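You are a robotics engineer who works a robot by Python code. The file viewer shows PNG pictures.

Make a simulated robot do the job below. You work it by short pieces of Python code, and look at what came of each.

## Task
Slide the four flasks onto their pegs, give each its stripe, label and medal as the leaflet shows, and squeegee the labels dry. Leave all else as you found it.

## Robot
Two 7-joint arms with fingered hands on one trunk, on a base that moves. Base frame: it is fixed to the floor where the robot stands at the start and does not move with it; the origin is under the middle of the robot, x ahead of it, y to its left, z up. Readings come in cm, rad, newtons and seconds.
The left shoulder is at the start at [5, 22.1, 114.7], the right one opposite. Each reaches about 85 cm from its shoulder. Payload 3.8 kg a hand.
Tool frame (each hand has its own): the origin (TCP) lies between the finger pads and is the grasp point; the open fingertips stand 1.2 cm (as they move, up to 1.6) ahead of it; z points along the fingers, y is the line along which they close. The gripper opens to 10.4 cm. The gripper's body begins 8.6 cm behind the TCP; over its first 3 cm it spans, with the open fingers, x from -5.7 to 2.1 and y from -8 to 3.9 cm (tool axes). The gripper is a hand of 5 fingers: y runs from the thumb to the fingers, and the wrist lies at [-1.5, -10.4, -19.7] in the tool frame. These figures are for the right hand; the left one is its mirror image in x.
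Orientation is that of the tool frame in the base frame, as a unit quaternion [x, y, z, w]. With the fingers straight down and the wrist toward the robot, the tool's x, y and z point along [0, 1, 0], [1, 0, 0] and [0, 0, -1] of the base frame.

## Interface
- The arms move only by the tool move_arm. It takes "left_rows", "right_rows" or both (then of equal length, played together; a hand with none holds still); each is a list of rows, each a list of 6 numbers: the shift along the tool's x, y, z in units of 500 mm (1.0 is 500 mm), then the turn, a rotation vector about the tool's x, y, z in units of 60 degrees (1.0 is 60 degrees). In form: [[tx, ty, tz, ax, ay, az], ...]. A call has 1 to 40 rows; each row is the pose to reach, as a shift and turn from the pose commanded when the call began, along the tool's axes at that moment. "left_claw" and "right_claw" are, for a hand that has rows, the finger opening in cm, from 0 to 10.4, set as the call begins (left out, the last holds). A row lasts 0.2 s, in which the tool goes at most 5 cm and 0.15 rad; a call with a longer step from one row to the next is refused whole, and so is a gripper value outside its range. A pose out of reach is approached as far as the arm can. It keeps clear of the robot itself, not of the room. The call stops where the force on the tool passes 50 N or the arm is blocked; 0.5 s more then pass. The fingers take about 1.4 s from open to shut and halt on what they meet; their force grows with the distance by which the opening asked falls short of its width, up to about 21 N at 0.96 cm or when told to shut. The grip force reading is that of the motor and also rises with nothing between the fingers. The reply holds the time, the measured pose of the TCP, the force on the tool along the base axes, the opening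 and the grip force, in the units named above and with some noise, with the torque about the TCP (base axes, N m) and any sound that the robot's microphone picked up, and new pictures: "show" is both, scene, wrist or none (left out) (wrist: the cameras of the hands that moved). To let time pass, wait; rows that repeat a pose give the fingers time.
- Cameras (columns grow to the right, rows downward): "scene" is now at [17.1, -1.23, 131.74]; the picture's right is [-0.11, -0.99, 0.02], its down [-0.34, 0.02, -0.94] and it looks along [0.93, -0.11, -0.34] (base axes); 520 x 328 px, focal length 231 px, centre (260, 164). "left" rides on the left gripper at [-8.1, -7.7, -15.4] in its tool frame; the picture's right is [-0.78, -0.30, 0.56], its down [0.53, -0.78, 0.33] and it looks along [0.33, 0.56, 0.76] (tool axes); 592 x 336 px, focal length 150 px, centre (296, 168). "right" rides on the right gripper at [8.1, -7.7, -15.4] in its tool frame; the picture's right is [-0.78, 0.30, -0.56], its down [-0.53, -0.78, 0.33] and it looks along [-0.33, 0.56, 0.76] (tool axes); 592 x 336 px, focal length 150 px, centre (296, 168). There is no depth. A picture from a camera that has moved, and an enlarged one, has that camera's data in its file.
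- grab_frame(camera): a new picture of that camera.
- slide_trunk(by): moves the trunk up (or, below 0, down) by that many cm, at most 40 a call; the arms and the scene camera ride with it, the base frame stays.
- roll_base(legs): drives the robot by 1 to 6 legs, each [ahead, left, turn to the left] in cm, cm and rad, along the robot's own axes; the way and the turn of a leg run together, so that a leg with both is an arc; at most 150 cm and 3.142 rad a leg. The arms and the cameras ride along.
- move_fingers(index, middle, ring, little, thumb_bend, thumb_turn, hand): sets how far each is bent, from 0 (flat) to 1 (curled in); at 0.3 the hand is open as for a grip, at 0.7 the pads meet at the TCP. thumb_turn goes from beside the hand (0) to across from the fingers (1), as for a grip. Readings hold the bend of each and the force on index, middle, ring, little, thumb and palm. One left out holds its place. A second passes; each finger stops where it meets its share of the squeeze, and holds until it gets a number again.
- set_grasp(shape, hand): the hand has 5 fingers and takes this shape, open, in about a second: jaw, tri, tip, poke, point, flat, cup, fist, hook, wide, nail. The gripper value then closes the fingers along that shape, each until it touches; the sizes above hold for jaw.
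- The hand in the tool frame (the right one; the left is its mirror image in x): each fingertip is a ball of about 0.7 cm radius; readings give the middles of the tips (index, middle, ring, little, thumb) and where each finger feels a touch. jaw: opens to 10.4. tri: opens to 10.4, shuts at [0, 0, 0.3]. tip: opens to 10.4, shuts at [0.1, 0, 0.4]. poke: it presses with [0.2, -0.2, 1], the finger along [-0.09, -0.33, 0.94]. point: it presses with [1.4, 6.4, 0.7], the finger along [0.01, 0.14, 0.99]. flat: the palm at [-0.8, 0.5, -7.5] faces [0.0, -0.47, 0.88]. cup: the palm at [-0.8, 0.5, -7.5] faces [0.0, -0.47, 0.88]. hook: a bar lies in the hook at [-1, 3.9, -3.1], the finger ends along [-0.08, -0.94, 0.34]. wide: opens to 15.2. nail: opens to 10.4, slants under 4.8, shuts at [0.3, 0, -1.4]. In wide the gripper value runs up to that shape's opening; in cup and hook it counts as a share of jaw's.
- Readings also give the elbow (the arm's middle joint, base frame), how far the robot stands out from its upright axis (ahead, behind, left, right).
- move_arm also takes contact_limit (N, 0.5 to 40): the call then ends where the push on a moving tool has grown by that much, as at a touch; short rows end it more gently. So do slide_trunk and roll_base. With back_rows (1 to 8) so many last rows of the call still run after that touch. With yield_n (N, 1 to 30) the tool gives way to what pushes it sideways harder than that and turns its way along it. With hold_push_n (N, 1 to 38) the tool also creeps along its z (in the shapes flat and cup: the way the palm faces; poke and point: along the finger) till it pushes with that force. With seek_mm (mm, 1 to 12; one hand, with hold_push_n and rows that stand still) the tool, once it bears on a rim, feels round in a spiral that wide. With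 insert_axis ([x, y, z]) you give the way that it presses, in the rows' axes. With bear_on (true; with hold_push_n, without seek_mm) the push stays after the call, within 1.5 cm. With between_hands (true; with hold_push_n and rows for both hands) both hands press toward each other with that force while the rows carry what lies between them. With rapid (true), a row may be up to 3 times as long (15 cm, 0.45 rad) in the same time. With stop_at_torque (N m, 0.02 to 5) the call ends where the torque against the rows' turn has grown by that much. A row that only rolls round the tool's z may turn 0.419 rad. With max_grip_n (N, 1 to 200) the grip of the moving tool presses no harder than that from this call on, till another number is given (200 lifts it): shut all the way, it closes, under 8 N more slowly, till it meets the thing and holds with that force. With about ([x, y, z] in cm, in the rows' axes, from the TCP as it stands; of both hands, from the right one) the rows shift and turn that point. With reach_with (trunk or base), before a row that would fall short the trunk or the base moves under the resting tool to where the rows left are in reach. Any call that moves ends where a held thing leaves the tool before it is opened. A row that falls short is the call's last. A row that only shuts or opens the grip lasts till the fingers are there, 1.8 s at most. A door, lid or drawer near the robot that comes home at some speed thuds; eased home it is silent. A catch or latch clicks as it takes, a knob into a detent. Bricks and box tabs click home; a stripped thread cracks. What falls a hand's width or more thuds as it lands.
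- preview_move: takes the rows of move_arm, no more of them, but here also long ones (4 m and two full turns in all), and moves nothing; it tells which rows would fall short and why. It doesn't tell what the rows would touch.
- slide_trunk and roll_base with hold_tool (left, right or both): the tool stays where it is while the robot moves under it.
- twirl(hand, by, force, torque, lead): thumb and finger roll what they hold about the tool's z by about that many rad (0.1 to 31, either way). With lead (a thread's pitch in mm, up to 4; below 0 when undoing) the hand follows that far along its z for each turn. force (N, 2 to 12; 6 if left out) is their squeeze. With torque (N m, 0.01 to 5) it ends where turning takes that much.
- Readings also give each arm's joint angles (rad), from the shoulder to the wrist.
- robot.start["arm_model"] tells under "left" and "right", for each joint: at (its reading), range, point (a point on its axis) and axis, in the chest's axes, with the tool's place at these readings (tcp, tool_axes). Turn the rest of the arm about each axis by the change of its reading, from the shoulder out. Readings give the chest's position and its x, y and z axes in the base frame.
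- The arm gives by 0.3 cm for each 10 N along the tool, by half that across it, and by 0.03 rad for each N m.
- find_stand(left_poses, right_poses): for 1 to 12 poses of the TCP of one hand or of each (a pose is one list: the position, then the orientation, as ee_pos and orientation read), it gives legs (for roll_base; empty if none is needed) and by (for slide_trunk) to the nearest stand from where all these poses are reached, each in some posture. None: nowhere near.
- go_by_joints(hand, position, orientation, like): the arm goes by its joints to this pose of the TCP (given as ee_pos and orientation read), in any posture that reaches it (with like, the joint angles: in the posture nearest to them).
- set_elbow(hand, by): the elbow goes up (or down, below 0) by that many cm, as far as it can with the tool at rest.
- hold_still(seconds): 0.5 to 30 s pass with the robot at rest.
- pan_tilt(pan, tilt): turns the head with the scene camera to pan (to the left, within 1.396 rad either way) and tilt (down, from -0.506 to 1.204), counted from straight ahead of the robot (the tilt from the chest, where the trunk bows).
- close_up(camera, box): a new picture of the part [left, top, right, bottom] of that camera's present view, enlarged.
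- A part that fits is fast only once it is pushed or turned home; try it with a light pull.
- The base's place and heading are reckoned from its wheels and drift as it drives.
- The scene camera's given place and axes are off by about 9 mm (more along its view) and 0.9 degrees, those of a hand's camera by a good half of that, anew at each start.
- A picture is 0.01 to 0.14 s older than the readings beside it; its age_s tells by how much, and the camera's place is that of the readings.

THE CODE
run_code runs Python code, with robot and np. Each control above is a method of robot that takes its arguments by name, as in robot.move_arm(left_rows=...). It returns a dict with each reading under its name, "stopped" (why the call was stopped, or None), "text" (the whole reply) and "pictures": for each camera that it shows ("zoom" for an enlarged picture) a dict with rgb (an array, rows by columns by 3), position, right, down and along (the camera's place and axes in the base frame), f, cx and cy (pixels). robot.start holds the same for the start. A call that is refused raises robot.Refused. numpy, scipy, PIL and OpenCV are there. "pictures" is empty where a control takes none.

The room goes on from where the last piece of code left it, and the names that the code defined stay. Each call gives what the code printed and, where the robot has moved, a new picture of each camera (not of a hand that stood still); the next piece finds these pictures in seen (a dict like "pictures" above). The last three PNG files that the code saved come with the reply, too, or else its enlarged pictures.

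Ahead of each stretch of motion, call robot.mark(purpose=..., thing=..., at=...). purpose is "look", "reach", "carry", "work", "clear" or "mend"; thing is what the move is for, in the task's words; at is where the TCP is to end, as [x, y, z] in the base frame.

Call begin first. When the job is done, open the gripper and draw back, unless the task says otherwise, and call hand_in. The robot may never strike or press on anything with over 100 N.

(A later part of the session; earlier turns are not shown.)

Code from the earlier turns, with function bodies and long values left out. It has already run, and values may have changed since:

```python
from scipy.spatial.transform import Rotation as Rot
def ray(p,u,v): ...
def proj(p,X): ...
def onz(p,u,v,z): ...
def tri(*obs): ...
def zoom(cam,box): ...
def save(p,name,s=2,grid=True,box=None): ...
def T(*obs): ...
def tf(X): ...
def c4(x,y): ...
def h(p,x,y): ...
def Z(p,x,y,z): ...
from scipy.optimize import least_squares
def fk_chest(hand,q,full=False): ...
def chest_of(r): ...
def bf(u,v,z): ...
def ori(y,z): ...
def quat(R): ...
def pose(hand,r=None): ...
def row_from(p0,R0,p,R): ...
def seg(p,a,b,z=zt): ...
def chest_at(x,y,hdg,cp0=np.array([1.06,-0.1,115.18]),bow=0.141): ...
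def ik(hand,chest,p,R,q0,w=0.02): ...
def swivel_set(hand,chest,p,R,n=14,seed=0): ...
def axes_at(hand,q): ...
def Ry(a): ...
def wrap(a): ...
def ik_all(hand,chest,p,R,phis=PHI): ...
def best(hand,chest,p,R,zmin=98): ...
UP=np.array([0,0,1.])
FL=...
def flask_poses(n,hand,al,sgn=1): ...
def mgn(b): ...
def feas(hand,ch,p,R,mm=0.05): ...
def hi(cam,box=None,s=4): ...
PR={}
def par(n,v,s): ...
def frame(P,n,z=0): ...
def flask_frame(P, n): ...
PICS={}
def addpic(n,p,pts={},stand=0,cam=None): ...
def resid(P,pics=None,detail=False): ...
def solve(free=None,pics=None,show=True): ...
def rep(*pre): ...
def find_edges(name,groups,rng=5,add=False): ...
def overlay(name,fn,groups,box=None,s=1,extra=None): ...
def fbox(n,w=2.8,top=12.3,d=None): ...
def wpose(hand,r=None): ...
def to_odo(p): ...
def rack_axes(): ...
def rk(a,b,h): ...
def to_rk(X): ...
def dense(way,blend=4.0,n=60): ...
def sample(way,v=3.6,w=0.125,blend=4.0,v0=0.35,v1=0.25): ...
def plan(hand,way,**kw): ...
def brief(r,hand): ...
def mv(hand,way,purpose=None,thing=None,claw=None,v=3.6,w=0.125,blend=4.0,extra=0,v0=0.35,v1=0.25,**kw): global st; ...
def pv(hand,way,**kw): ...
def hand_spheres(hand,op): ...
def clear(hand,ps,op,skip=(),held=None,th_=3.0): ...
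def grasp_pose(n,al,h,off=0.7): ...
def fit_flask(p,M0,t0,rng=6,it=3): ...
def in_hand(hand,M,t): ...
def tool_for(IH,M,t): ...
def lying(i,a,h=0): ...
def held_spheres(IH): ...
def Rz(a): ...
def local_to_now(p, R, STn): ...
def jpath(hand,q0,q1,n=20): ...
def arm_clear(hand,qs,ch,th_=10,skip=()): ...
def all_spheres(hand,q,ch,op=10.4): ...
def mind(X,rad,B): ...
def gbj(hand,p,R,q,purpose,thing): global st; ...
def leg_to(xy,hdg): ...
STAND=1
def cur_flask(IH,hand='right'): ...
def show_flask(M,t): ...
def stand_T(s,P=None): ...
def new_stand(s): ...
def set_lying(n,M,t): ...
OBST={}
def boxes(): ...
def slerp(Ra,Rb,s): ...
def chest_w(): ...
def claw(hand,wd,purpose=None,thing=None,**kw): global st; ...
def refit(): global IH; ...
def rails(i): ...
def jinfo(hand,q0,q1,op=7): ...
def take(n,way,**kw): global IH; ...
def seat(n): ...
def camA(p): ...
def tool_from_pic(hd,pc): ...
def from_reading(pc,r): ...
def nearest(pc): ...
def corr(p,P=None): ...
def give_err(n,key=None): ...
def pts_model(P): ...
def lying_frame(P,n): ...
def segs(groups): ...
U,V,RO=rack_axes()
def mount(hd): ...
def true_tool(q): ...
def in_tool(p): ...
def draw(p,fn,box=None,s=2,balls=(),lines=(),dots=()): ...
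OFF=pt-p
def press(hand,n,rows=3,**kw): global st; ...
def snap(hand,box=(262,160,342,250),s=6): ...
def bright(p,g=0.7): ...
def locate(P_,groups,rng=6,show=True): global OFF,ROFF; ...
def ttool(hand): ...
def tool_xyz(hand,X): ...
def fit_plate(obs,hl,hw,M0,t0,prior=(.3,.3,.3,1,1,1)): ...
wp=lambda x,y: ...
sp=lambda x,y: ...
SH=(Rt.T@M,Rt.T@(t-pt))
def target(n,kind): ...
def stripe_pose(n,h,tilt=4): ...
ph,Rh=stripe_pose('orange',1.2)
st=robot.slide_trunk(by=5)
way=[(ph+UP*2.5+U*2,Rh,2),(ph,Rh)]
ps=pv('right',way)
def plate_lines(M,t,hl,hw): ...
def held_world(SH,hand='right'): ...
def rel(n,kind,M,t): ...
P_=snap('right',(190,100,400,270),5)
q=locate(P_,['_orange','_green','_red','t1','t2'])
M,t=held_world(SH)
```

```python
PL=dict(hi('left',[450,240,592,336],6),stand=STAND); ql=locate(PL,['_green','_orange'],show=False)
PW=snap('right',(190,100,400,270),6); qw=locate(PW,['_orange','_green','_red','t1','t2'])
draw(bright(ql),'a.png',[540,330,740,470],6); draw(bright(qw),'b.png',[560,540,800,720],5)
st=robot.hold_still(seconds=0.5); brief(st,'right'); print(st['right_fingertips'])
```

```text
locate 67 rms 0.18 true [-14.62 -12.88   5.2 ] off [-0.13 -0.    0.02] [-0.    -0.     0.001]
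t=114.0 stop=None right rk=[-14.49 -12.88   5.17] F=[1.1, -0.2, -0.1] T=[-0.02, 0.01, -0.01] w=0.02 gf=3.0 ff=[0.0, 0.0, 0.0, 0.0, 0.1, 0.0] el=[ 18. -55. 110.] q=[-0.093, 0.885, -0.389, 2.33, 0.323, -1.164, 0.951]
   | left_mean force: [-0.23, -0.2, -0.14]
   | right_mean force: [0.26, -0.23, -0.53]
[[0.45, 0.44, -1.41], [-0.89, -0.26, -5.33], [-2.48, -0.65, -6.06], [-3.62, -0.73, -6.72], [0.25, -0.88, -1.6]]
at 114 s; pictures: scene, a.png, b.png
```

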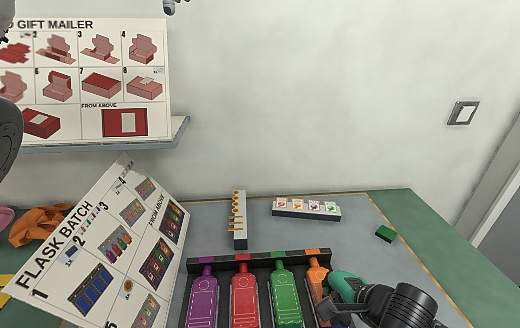

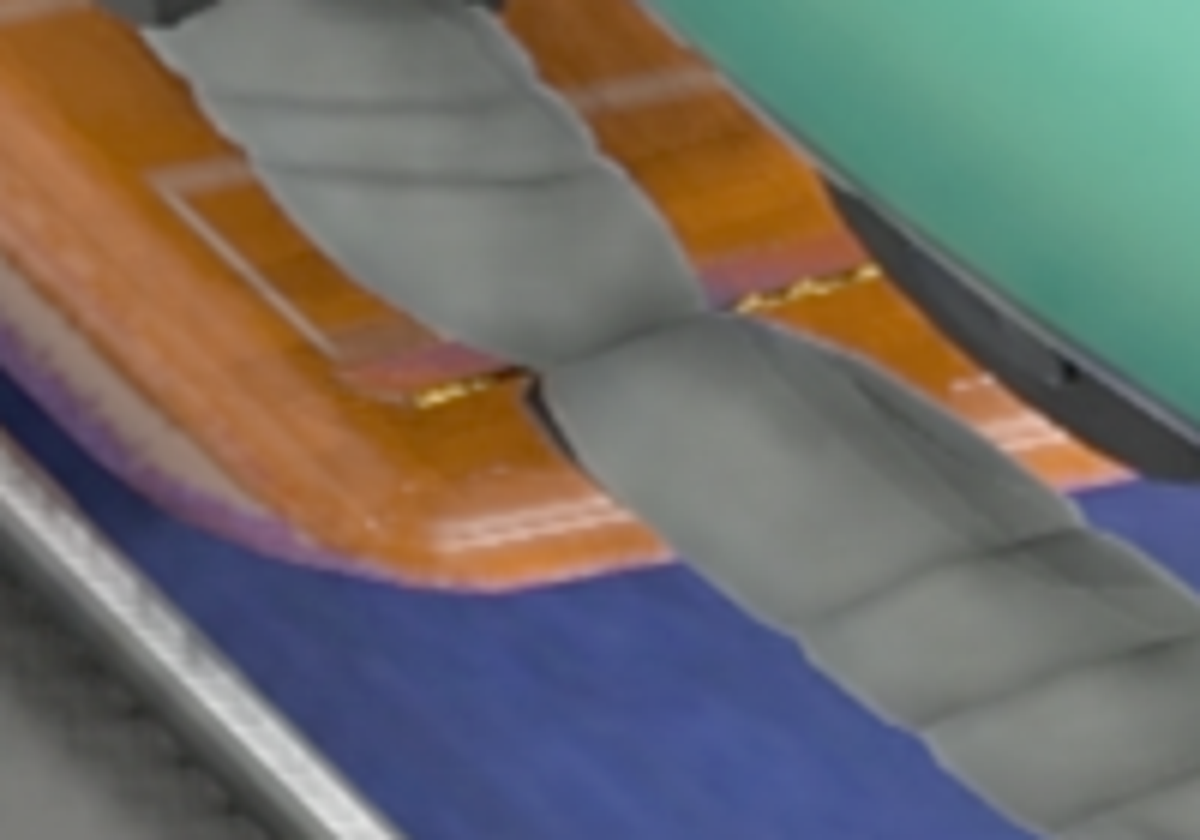

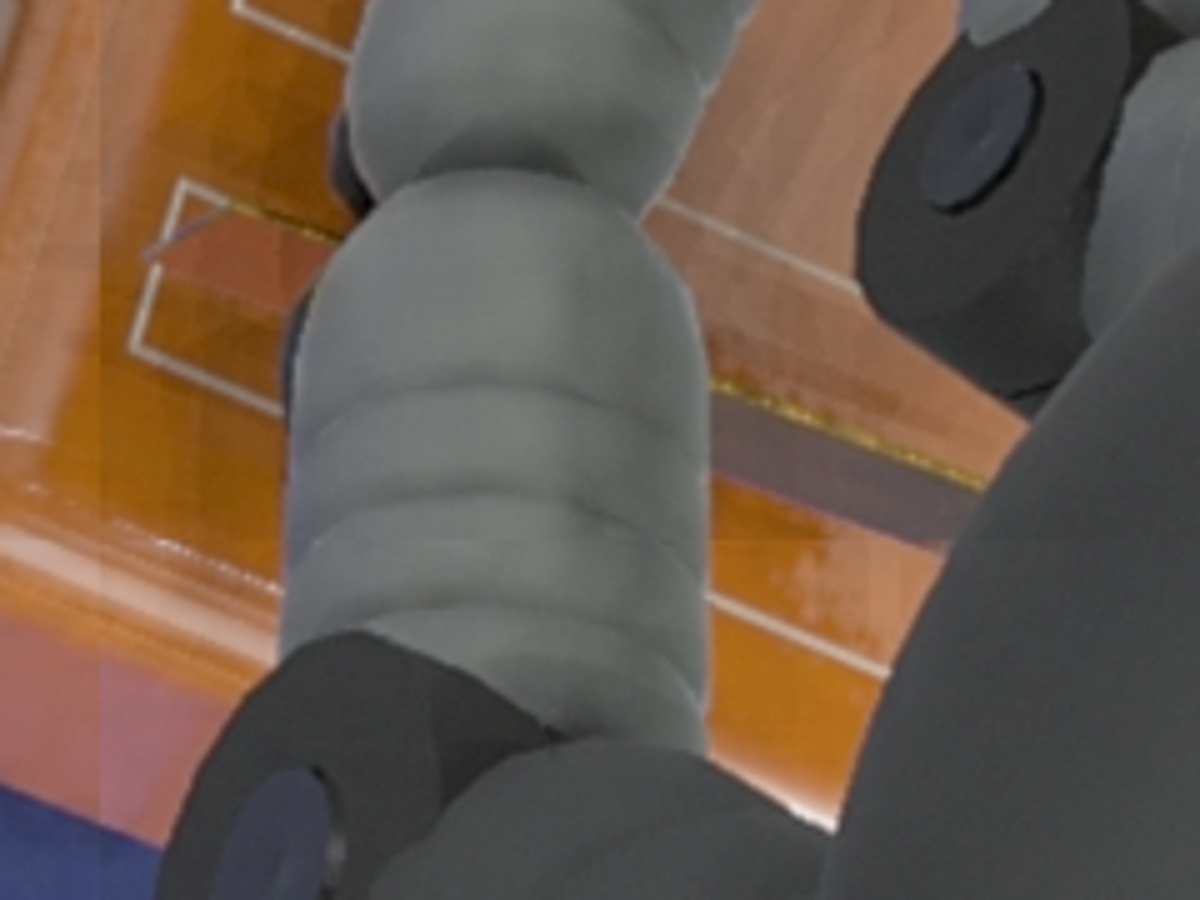

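```python
lp=lambda x,y:(ql,540+x/6,330+y/6); rp=lambda x,y:(qw,560+x/5,540+y/5)
Mt,ct=target('orange','s')
for a,b in [((415,405),(228,207)),((338,372),(147,257))]:
    X,e=tri(lp(*a),rp(*b)); print(((X-ct)@Mt).round(2),e,'tool',tool_xyz('right',X).round(2))
X0,e=tri(lp(415,405),rp(228,207))
for px in ((710,382),(985,487)): print(((onz(*rp(*px),X0[2])-ct)@Mt).round(2))
for px in ((735,305),(878,270)): print(((onz(*lp(*px),X0[2])-ct)@Mt).round(2))
for px in ((147,257),(710,472),(945,552)): print('bottom',((onz(*rp(*px),ct[2])-ct)@Mt).round(2))
print(((ttool('right')[0]+ttool('right')[1]@[0.35,-0.2,-0.75])-ct)@Mt)
```

```text
[ 2.43 -0.45 -1.8 ] [0.01, 0.01] tool [ 1.12 -0.36 -0.79]
[ 2.39 -0.36 -0.86] [0.03, 0.03] tool [ 0.93 -0.29  0.13]
[ 0.29 -0.3  -1.8 ]
[-1.01 -0.23 -1.8 ]
[ 0.83 -0.3  -1.8 ]
[ 0.17 -0.27 -1.8 ]
bottom [2.16 0.01 0.  ]
bottom [-0.61  0.15  0.  ]
bottom [-1.82  0.25  0.  ]
[ 1.669 -0.326 -1.638]
at 114 s; pictures: none, as the robot has not moved
```

```python
lq=lambda x,y:np.array([540+x/6,330+y/6]); rq=lambda x,y:np.array([560+x/5,540+y/5])
obs=[(ql,'FL',lq(415,405)),(ql,'BL',lq(338,372)),(ql,'F',lq(735,305)),(ql,'F',lq(878,270)),(ql,'B',lq(840,232)),(qw,'FL',rq(228,207)),(qw,'BL',rq(147,257)),(qw,'F',rq(710,382)),(qw,'F',rq(985,487)),(qw,'B',rq(710,472)),(qw,'B',rq(945,552))]
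M0=Mt@Rot.from_euler('x',90,degrees=True).as_matrix()
M,t=fit_plate(obs,2.195,0.45,M0,ct+Mt@[0.2,-0.3,-1.35]); 
for c in ((2.195,.45,0),(-2.195,.45,0),(2.195,-.45,0),(-2.195,-.45,0)): print(((t+M@c-ct)@Mt).round(2))
pt,Rt=ttool('right'); SH=(Rt.T@M,Rt.T@(t-pt))
ex=M[:,0]; dR=Rot.from_rotvec(np.cross(ex,Mt[:,0])).as_matrix(); print(np.degrees(np.cross(ex,Mt[:,0])@Mt))
bm=t+M[:,1]*0.45; tgt=ct+Mt@[0,0.45,-0.2]
p,R=wpose('right'); pn=tgt+dR@(pt-bm)-OFF
mv('right',[(pn,dR@R)],'mend','stripe',v=0.25,v0=1,v1=0.5)
def two_views(groups=('_orange','_green','_red','t1','t2')):
    global ql,qw
    PL=dict(hi('left',[450,240,592,336],6),stand=STAND); ql=locate(PL,['_green','_orange'],show=False)
    PW=snap('right',(190,100,400,270),6); qw=locate(PW,list(groups))
two_views(); M,t=held_world(SH)
for c in ((2.195,.45,0),(-2.195,.45,0),(2.195,-.45,0),(-2.195,-.45,0)): print(((t+M@c-ct)@Mt).round(2))
draw(bright(ql),'a.png',[500,310,740,470],5,dots=plate_lines(M,t,2.195,.45)); draw(bright(qw),'b.png',[560,540,800,720],5,dots=plate_lines(M,t,2.195,.45))
```

```text
plate rms 0.715 sd [0.4 0.2 0.4] [0.01 0.01 0.01]
[ 2.42 -0.39 -0.87]
[-1.96 -0.08 -0.81]
[ 2.41 -0.43 -1.77]
[-1.97 -0.12 -1.71]
[ 0.    -0.779  4.022]
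t=115.4 stop=None right rk=[-13.92 -13.12   4.31] F=[-0.6, -0.2, 0.4] T=[0.0, 0.01, 0.03] w=0.02 gf=2.9 ff=[0.1, 0.0, 0.0, 0.1, 0.0, 0.0] el=[ 18. -54. 109.] q=[-0.08, 0.833, -0.414, 2.3, 0.239, -1.203, 0.995]
   | right joints allow a turn about the tool's z of: [1.222, -4.014]
   rows 5 err [-0.19  0.   -0.2 ] [ 0.003 -0.008  0.   ]
locate 62 rms 0.19 true [-13.92 -13.15   4.32] off [-0.   -0.03  0.  ] [0.003 0.003 0.   ]
[2.18 0.39 0.02]
[-2.21  0.38  0.04]
[ 2.17  0.34 -0.88]
[-2.22  0.33 -0.86]
at 115 s; pictures: scene, right, a.png, b.png
```

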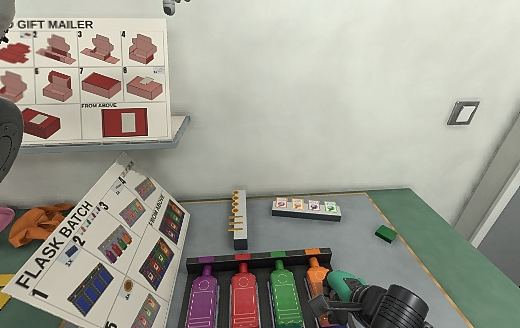

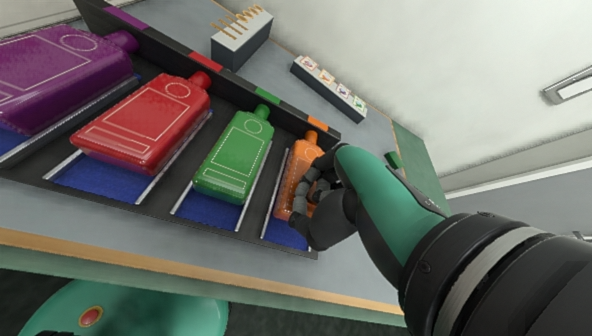

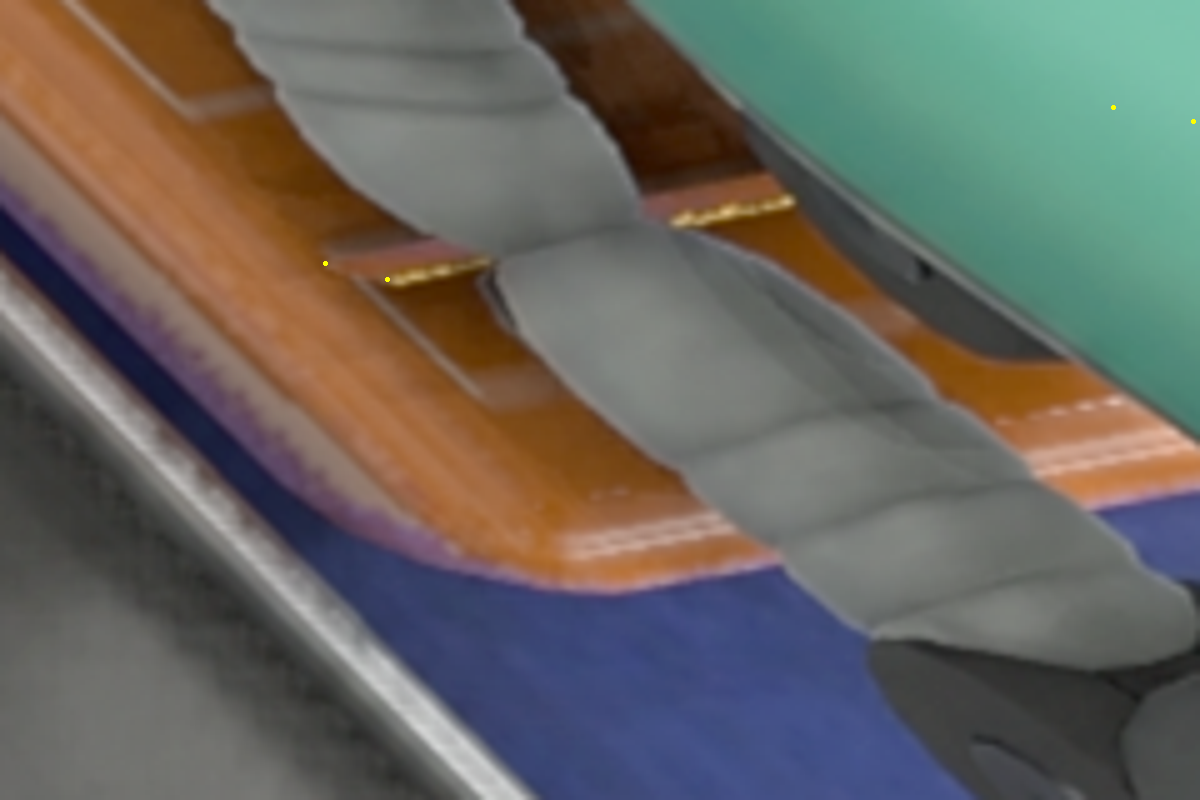

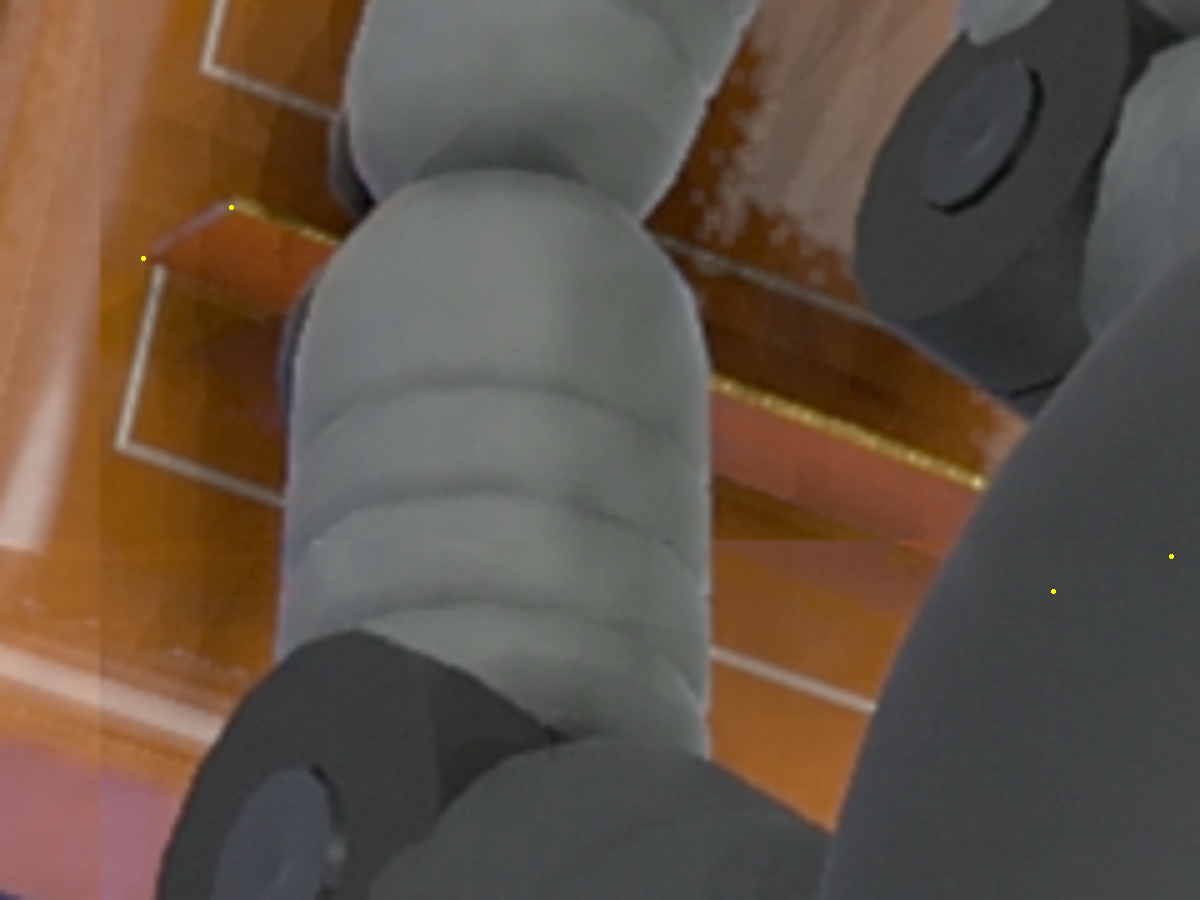

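```python
p,R=wpose('right'); Ut=Mt[:,1]
mv('right',[(p-Ut*0.15-UP*0.08,R,0.1),(p-Ut*0.4-UP*0.16,R)],'mend','stripe',v=0.1,v0=1,v1=1)
two_views(); M,t=held_world(SH)
for c in ((2.195,.45,0),(2.195,-.45,0)): print(((t+M@c-ct)@Mt).round(2))
draw(bright(ql),'a.png',[500,310,740,470],5,dots=plate_lines(M,t,2.195,.45)); draw(bright(qw),'b.png',[560,540,800,720],5,dots=plate_lines(M,t,2.195,.45))
```

```text
t=117.5 stop=None right rk=[-14.08 -13.31   4.19] F=[-0.7, 0.2, 2.6] T=[-0.03, -0.01, 0.01] w=0.02 gf=3.3 ff=[0.0, 0.1, 0.0, 0.1, 0.1, 0.0] el=[ 18. -54. 109.] q=[-0.094, 0.838, -0.412, 2.304, 0.234, -1.194, 1.0]
   | right joints allow a turn about the tool's z of: [1.222, -4.189]
   rows 5 err [ 0.24 -0.18  0.04] [ 0. -0.  0.]
locate 63 rms 0.19 true [-14.16 -13.23   4.16] off [-0.08  0.07 -0.04] [0.003 0.002 0.   ]
[2.09 0.14 0.18]
[ 2.09  0.09 -0.72]
at 117 s; pictures: scene, a.png, b.png
```

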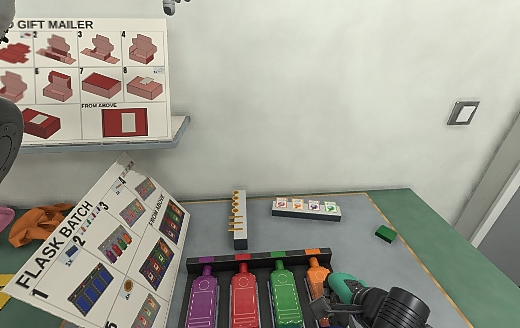

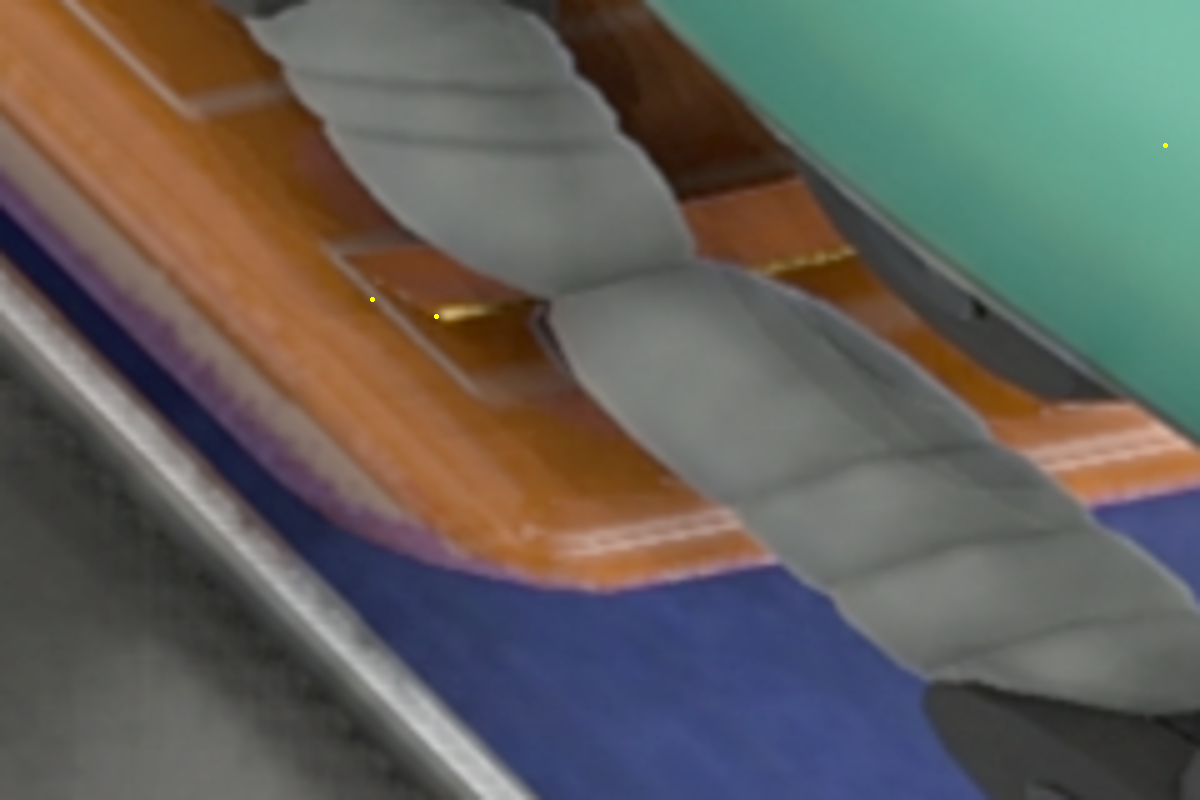

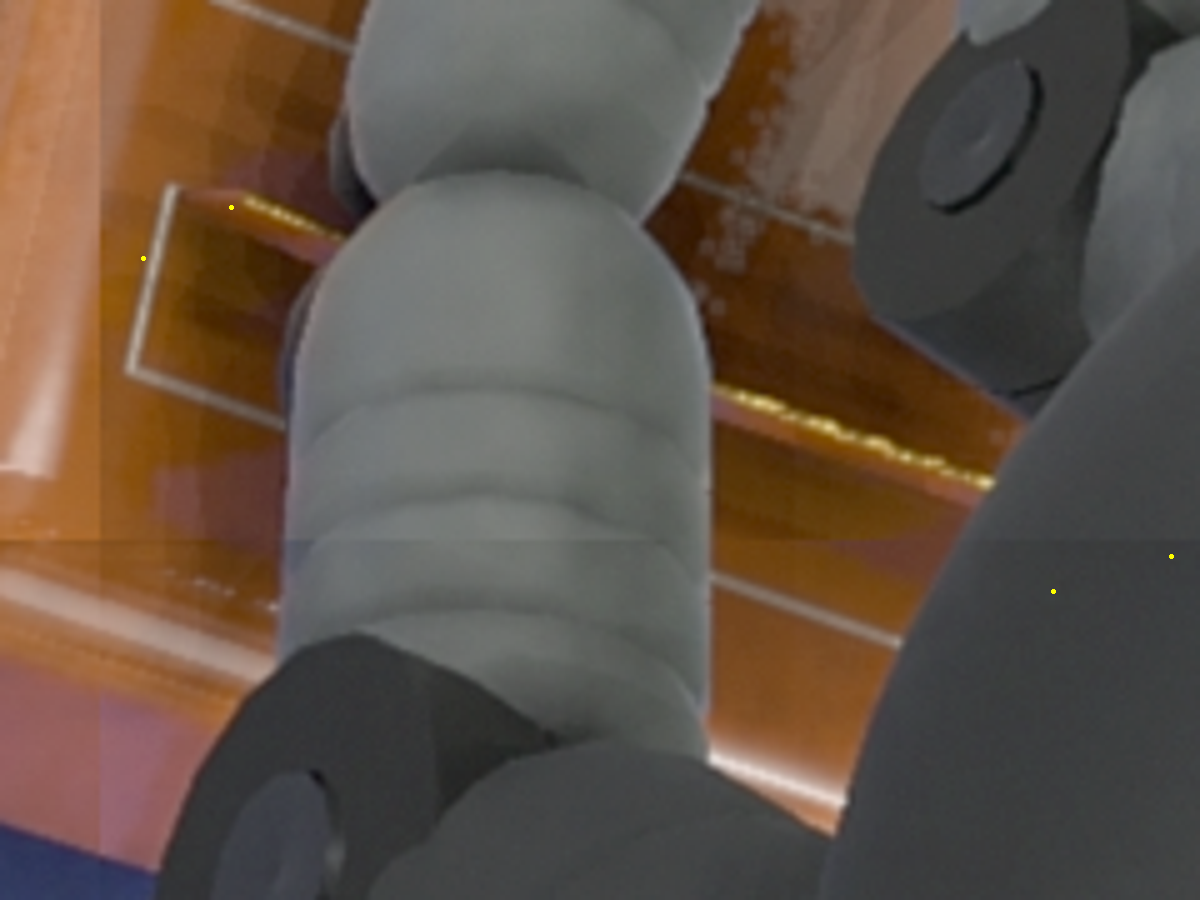

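```python
p,R=wpose('right'); Vt=Mt[:,0]
mv('right',[(p-Ut*0.25-UP*0.08,R,0.1),(p-Ut*0.43-UP*0.24+Vt*0.04,R,0.1),(p-Ut*0.52-UP*0.45+Vt*0.06,R)],'mend','stripe',v=0.12,v0=1,v1=1,contact_limit=5)
two_views(); M,t=held_world(SH)
for c in ((2.195,-.45,0),): print(((t+M@c-ct)@Mt).round(2))
draw(bright(ql),'a.png',[500,310,740,470],5,dots=plate_lines(M,t,2.195,.45)); draw(bright(qw),'b.png',[560,520,800,700],5,dots=plate_lines(M,t,2.195,.45))
```

```text
t=119.1 stop=None right rk=[-14.53 -13.36   3.74] F=[-0.2, 0.9, 1.2] T=[0.0, -0.01, 0.03] w=0.02 gf=3.0 ff=[4.9, 0.0, 0.0, 0.1, 0.1, 0.0] el=[ 17. -54. 109.] q=[-0.115, 0.841, -0.412, 2.309, 0.218, -1.182, 1.009]
   | right_touch: [[0.22, -0.18, -1.09], -, -, -, -]
   | right joints allow a turn about the tool's z of: [1.222, -4.189]
   rows 7 err [ 0.07 -0.11  0.  ] [ 0.003 -0.002 -0.   ]
locate 63 rms 0.18 true [-14.6  -13.2    3.74] off [-0.07  0.15  0.  ] [-0.001  0.004  0.   ]
[ 2.12 -0.35 -0.31]
at 119 s; pictures: scene, right, a.png, b.png
```

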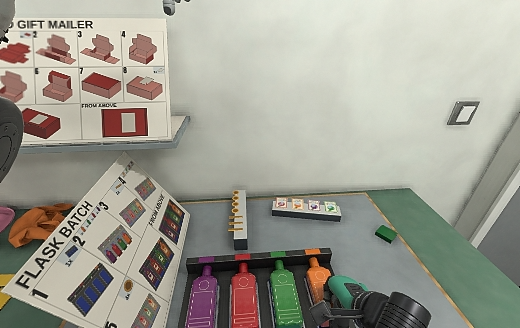

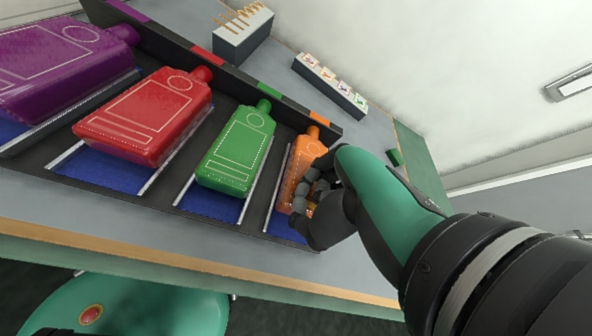

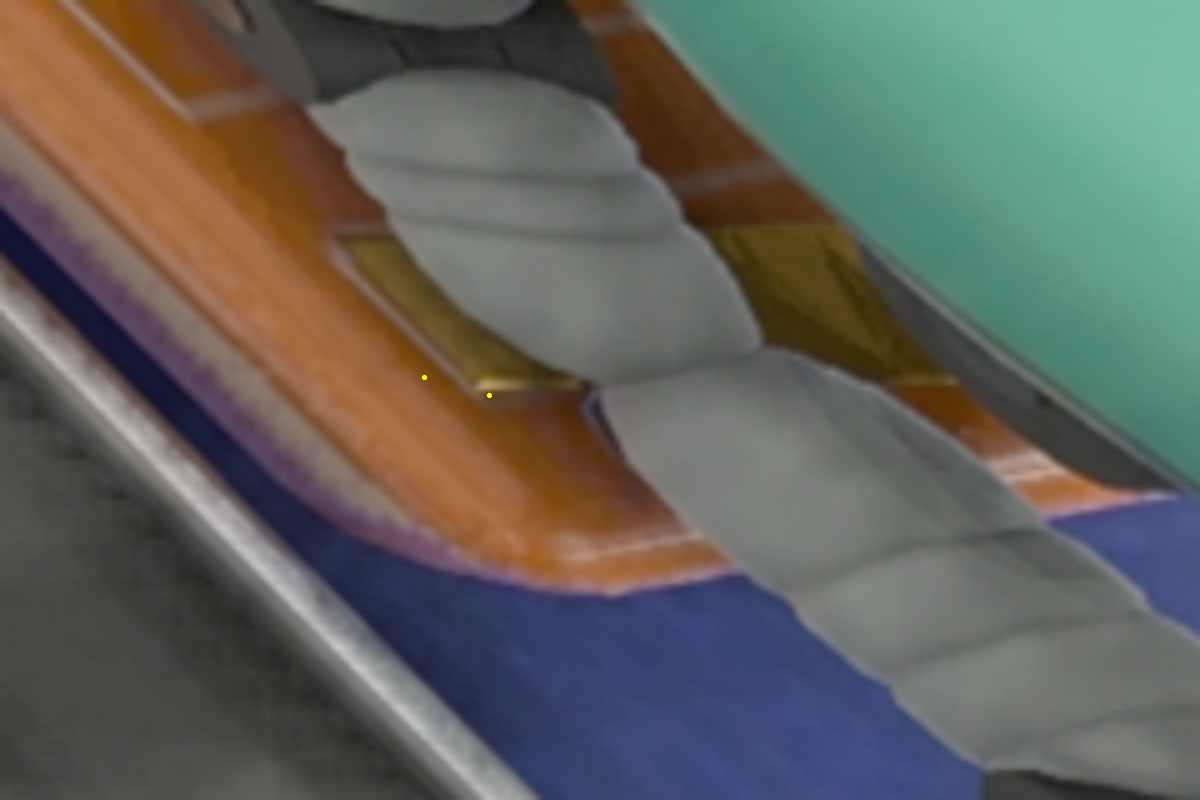

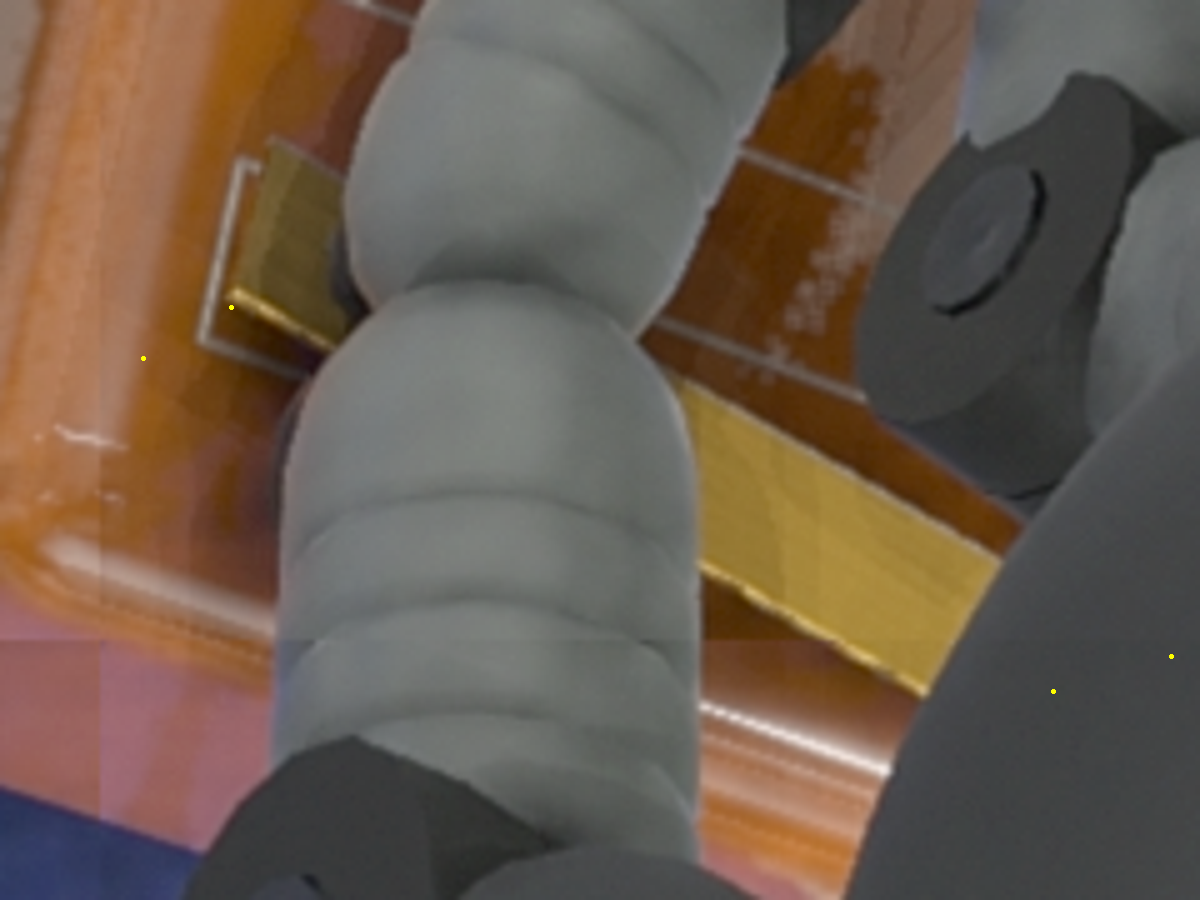

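```python
lq=lambda x,y:np.array([500+x/5,310+y/5]); rq=lambda x,y:np.array([560+x/5,520+y/5])
obs=[(ql,'FL',lq(476,382)),(ql,'BL',lq(336,238)),(ql,'F',lq(950,380)),(ql,'B',lq(830,224)),(qw,'FL',rq(230,292)),(qw,'BL',rq(272,138)),(qw,'F',rq(700,563)),(qw,'F',rq(925,690)),(qw,'B',rq(685,378)),(qw,'B',rq(998,558))]
M,t=fit_plate(obs,2.195,0.45,Mt,ct+Mt@[0,-0.1,-0.2]); rel('orange','s',M,t)
for c in ((2.195,.45,0),(-2.195,.45,0),(2.195,-.45,0),(-2.195,-.45,0)): print(((t+M@c-ct)@Mt).round(2))
```

```text
plate rms 0.44 sd [0.7 0.5 0.3] [0.01 0.01 0.02]
vs target (left,far,down): [-0.1  -0.27 -0.17] rot deg [20.3  1.6  9.9]
[ 1.99  0.53 -0.  ]
[-2.33 -0.23 -0.02]
[ 2.14 -0.3  -0.32]
[-2.18 -1.06 -0.33]
at 119 s; pictures: none, as the robot has not moved
```

```python
p,R=wpose('right'); pin=p+R@[0.35,-0.3,-0.8]; dR=Rot.from_rotvec(-np.radians(9.9)*Mt[:,2]).as_matrix()
mv('right',[(pin+dR@(p-pin)+Vt*0.12+UP*0.03,dR@R)],'mend','stripe',v=0.3,w=0.035,v0=1,v1=0.6)
two_views()
draw(bright(ql),'a.png',[500,310,740,470],5); draw(bright(qw),'b.png',[560,520,800,700],5)
```

```text
t=120.5 stop=None right rk=[-14.68 -13.07   3.8 ] F=[0.3, -0.9, 2.4] T=[-0.01, 0.03, -0.01] w=0.02 gf=4.8 ff=[0.0, 0.0, 0.1, 0.0, 0.1, 0.0] el=[ 18. -56. 111.] q=[-0.099, 0.929, -0.405, 2.286, 0.379, -1.052, 0.86]
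   | right joints allow a turn about the tool's z of: [1.222, -3.84]
   rows 6 err [-0.19  0.11  0.03] [0.001 0.006 0.003]
locate 53 rms 0.45 true [-14.67 -13.     3.78] off [ 0.02  0.07 -0.03] [-0.002  0.001  0.001]
at 120 s; pictures: scene, right, a.png, b.png
```

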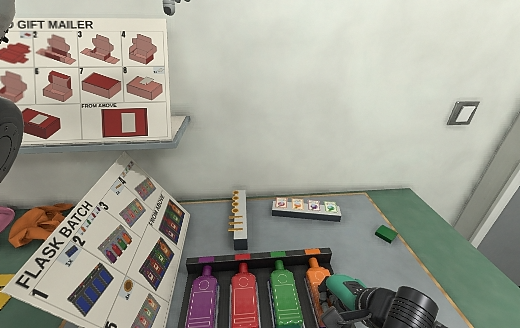

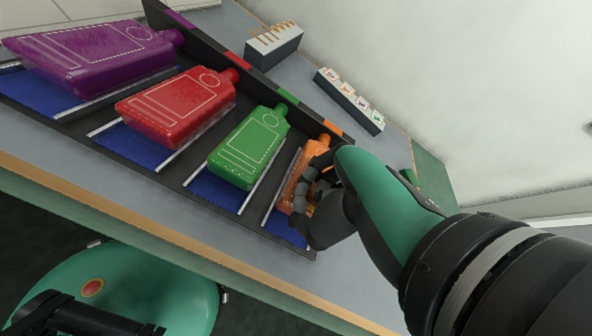

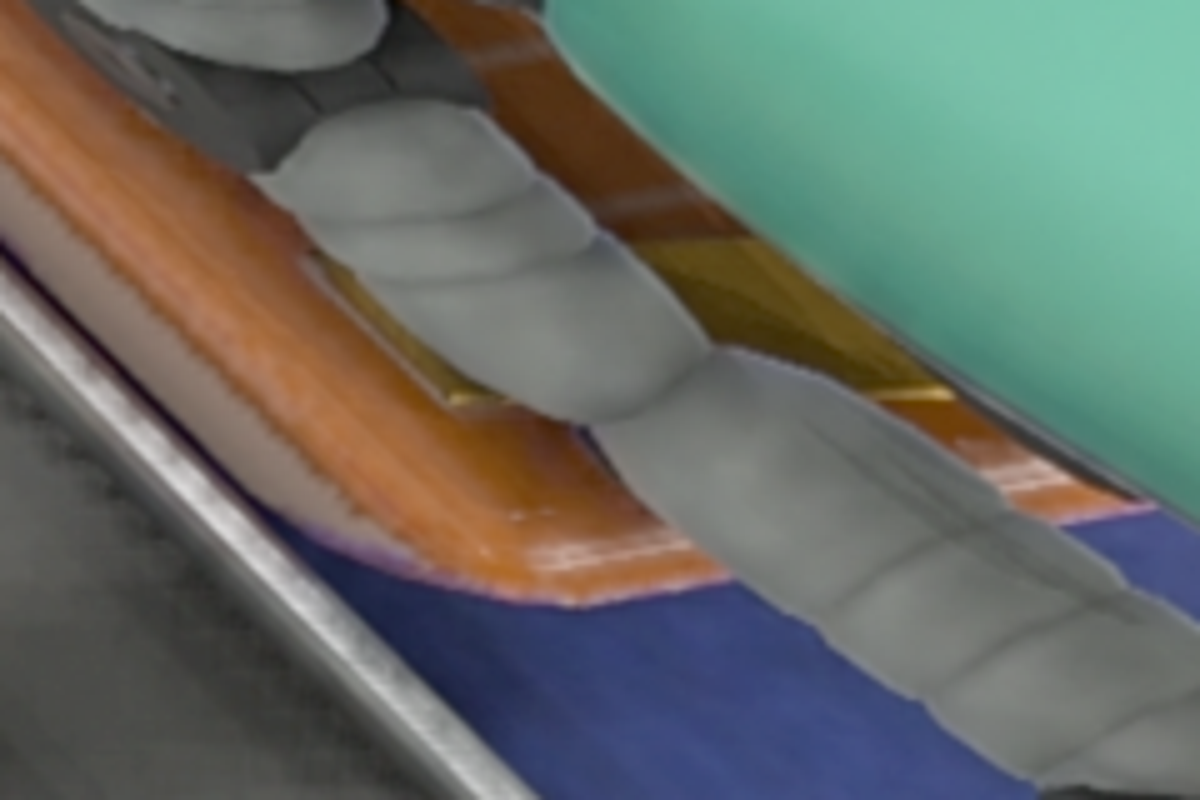

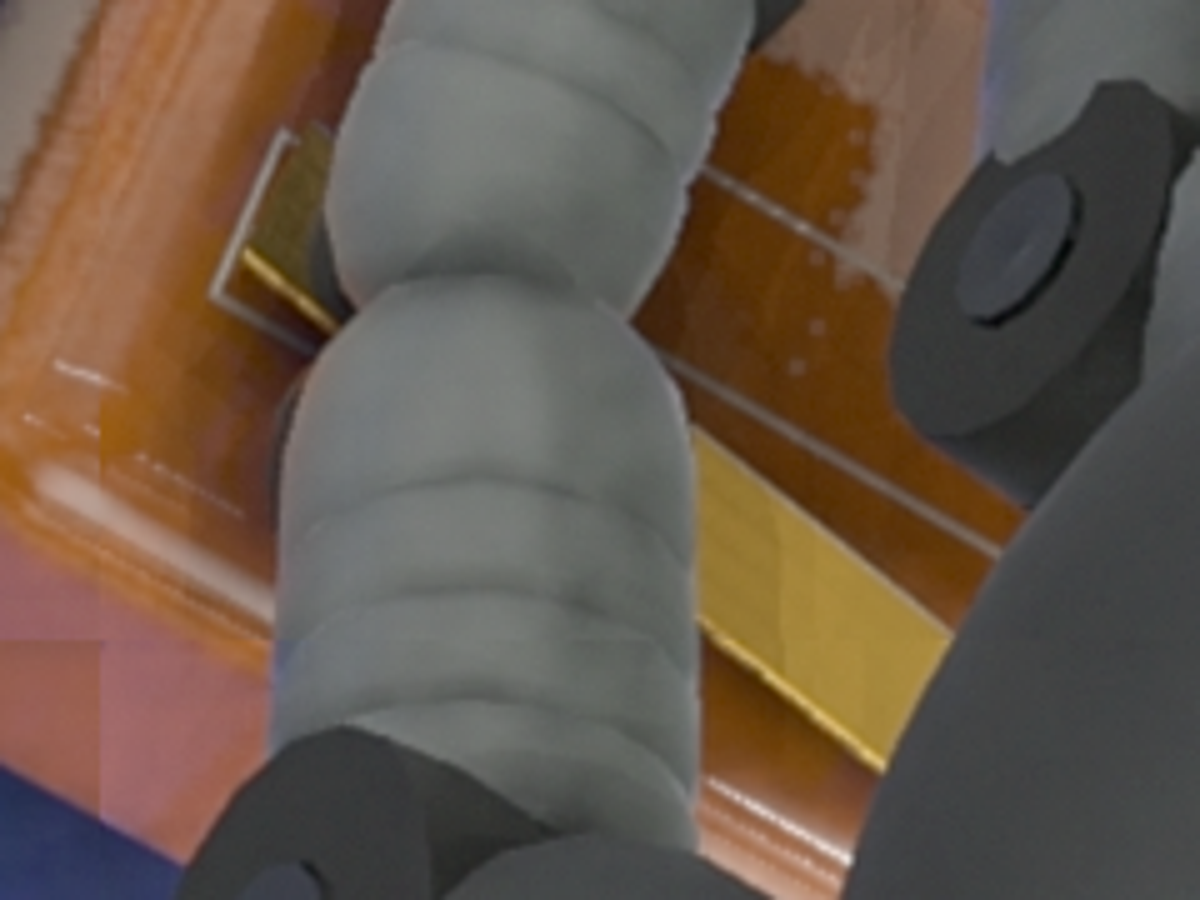

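```python
p,R=wpose('right')
mv('right',[(p+UP*0.55,R)],'mend','stripe',v=0.1,v0=1,v1=1)
two_views(('_green','_red','t1','t2','t3'))
draw(bright(ql),'a.png',[500,310,740,470],5); draw(bright(qw),'b.png',[560,520,800,700],5)
```

```text
t=121.8 stop=None right rk=[-14.54 -13.08   4.32] F=[0.1, 0.5, 0.3] T=[-0.01, -0.03, 0.0] w=0.02 gf=3.1 ff=[0.0, 0.0, 0.0, 0.0, 0.1, 0.0] el=[ 18. -56. 111.] q=[-0.094, 0.934, -0.398, 2.299, 0.391, -1.065, 0.862]
   | right joints allow a turn about the tool's z of: [1.222, -3.84]
   rows 6 err [ 0.15 -0.01 -0.03] [-0.     0.    -0.002]
locate 59 rms 0.19 true [-14.65 -12.99   4.26] off [-0.11  0.09 -0.07] [-0.001  0.001  0.001]
at 122 s; pictures: scene, right, a.png, b.png
```

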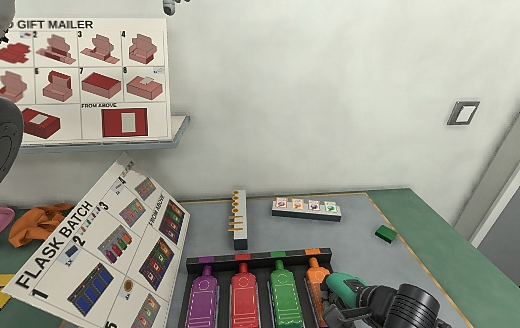

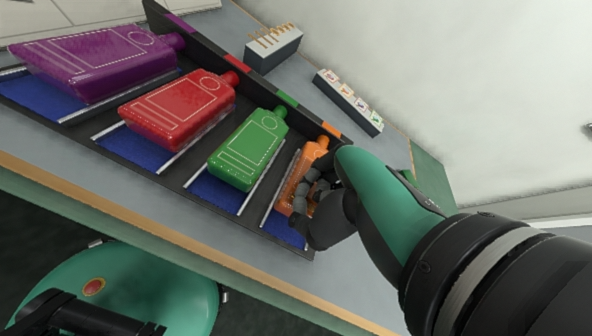

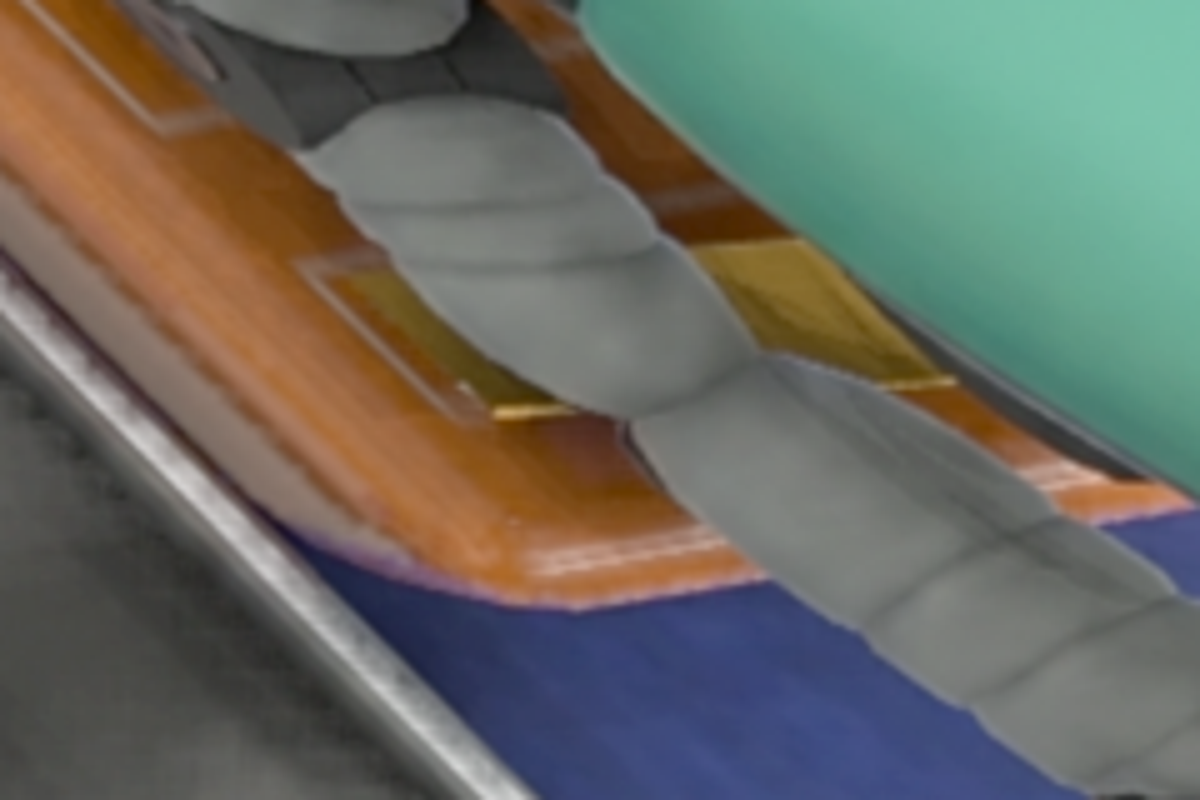

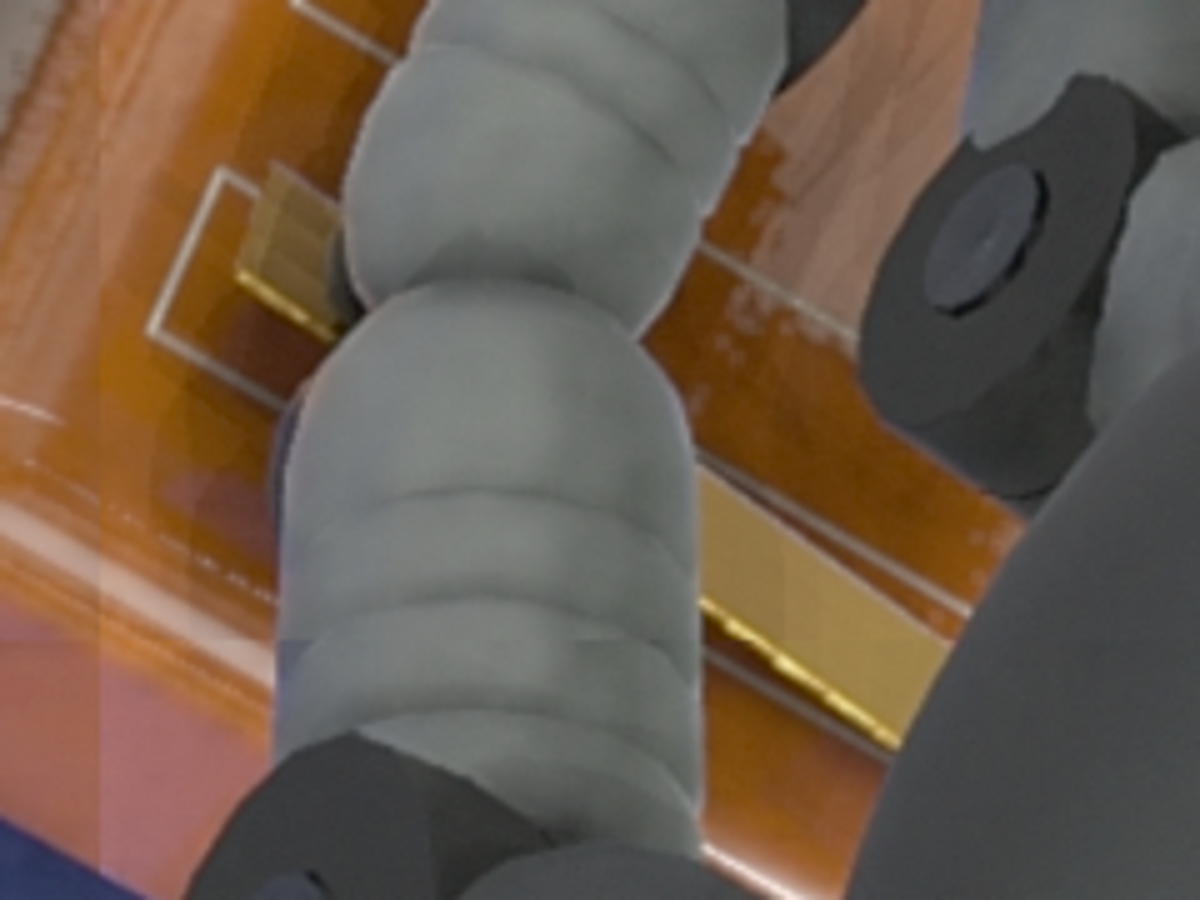

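```python
def update_flask(n,qs_,rng=8):
    ks=[f'ly.{n}.{k}' for k in 'aby']; x0=np.array([PR[k] for k in ks])
    for rr in (rng,3):
        E=[]
        for q in qs_:
            PICS['_u']=dict(q,pts={},edges=[]); find_edges('_u',['_'+n],rr); E+=[(q,e) for e in PICS['_u']['edges']]; del PICS['_u']
        def f(x):
            P=dict(PR);P.update(zip(ks,x)); D=pts_model(P); r=[]
            for q,(a,b,X) in E:
                A,B=proj(q,D[a]),proj(q,D[b]); d=(B-A)/np.linalg.norm(B-A); r.append(d[0]*(X-A)[1]-d[1]*(X-A)[0])
            r=np.array(r); return np.concatenate([r/np.sqrt(1+np.abs(r)),(x-x0)/[.2,.2,.02]])
        s=least_squares(f,[PR[k] for k in ks]); PR.update(zip(ks,map(float,s.x)))
    OBST[n]=lying_frame(PR,n); print(n,len(E),'rms',np.sqrt((s.fun[:-3]**2).mean()).round(2),x0.round(3),'->',s.x.round(3))
PL=dict(hi('left',[400,220,592,336],6),stand=STAND); ql2=locate(PL,['_green','_red','t1','t2','t3'],show=False)
update_flask('orange',[qw,ql2])
ql=locate(dict(hi('left',[450,240,592,336],6),stand=STAND),['_green','_orange'],show=False)
obs=[(ql,'FL',lq(492,411)),(ql,'BL',lq(345,275)),(ql,'F',lq(950,380)),(ql,'F',lq(570,408)),(ql,'B',lq(800,240)),(ql,'B',lq(690,248)),(qw,'FL',rq(237,270)),(qw,'BL',rq(275,163)),(qw,'F',rq(700,598)),(qw,'F',rq(898,742)),(qw,'B',rq(698,460)),(qw,'B',rq(946,642))]
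Mt,ct=target('orange','s'); M,t=fit_plate(obs,2.195,0.45,Mt,ct+Mt@[0,-0.1,-0.6]); rel('orange','s',M,t)
for c in ((2.195,.45,0),(-2.195,.45,0),(2.195,-.45,0),(-2.195,-.45,0)): print(((t+M@c-ct)@Mt).round(2))
pt,Rt=ttool('right'); SH=(Rt.T@M,Rt.T@(t-pt))
```

```text
orange 40 rms 0.21 [ -9.926 -14.299   0.005] -> [ -9.986 -14.118  -0.003]
plate rms 0.38 sd [0.5 0.4 0.3] [0.01 0.01 0.01]
vs target (left,far,down): [-0.16 -0.2  -0.57] rot deg [32.8  0.6  6.3]
[ 1.98  0.41 -0.28]
[-2.38 -0.06 -0.37]
[ 2.07 -0.35 -0.76]
[-2.29 -0.81 -0.85]
at 122 s; pictures: 733_zoom.png, 734_zoom.png, 735_zoom.png
```

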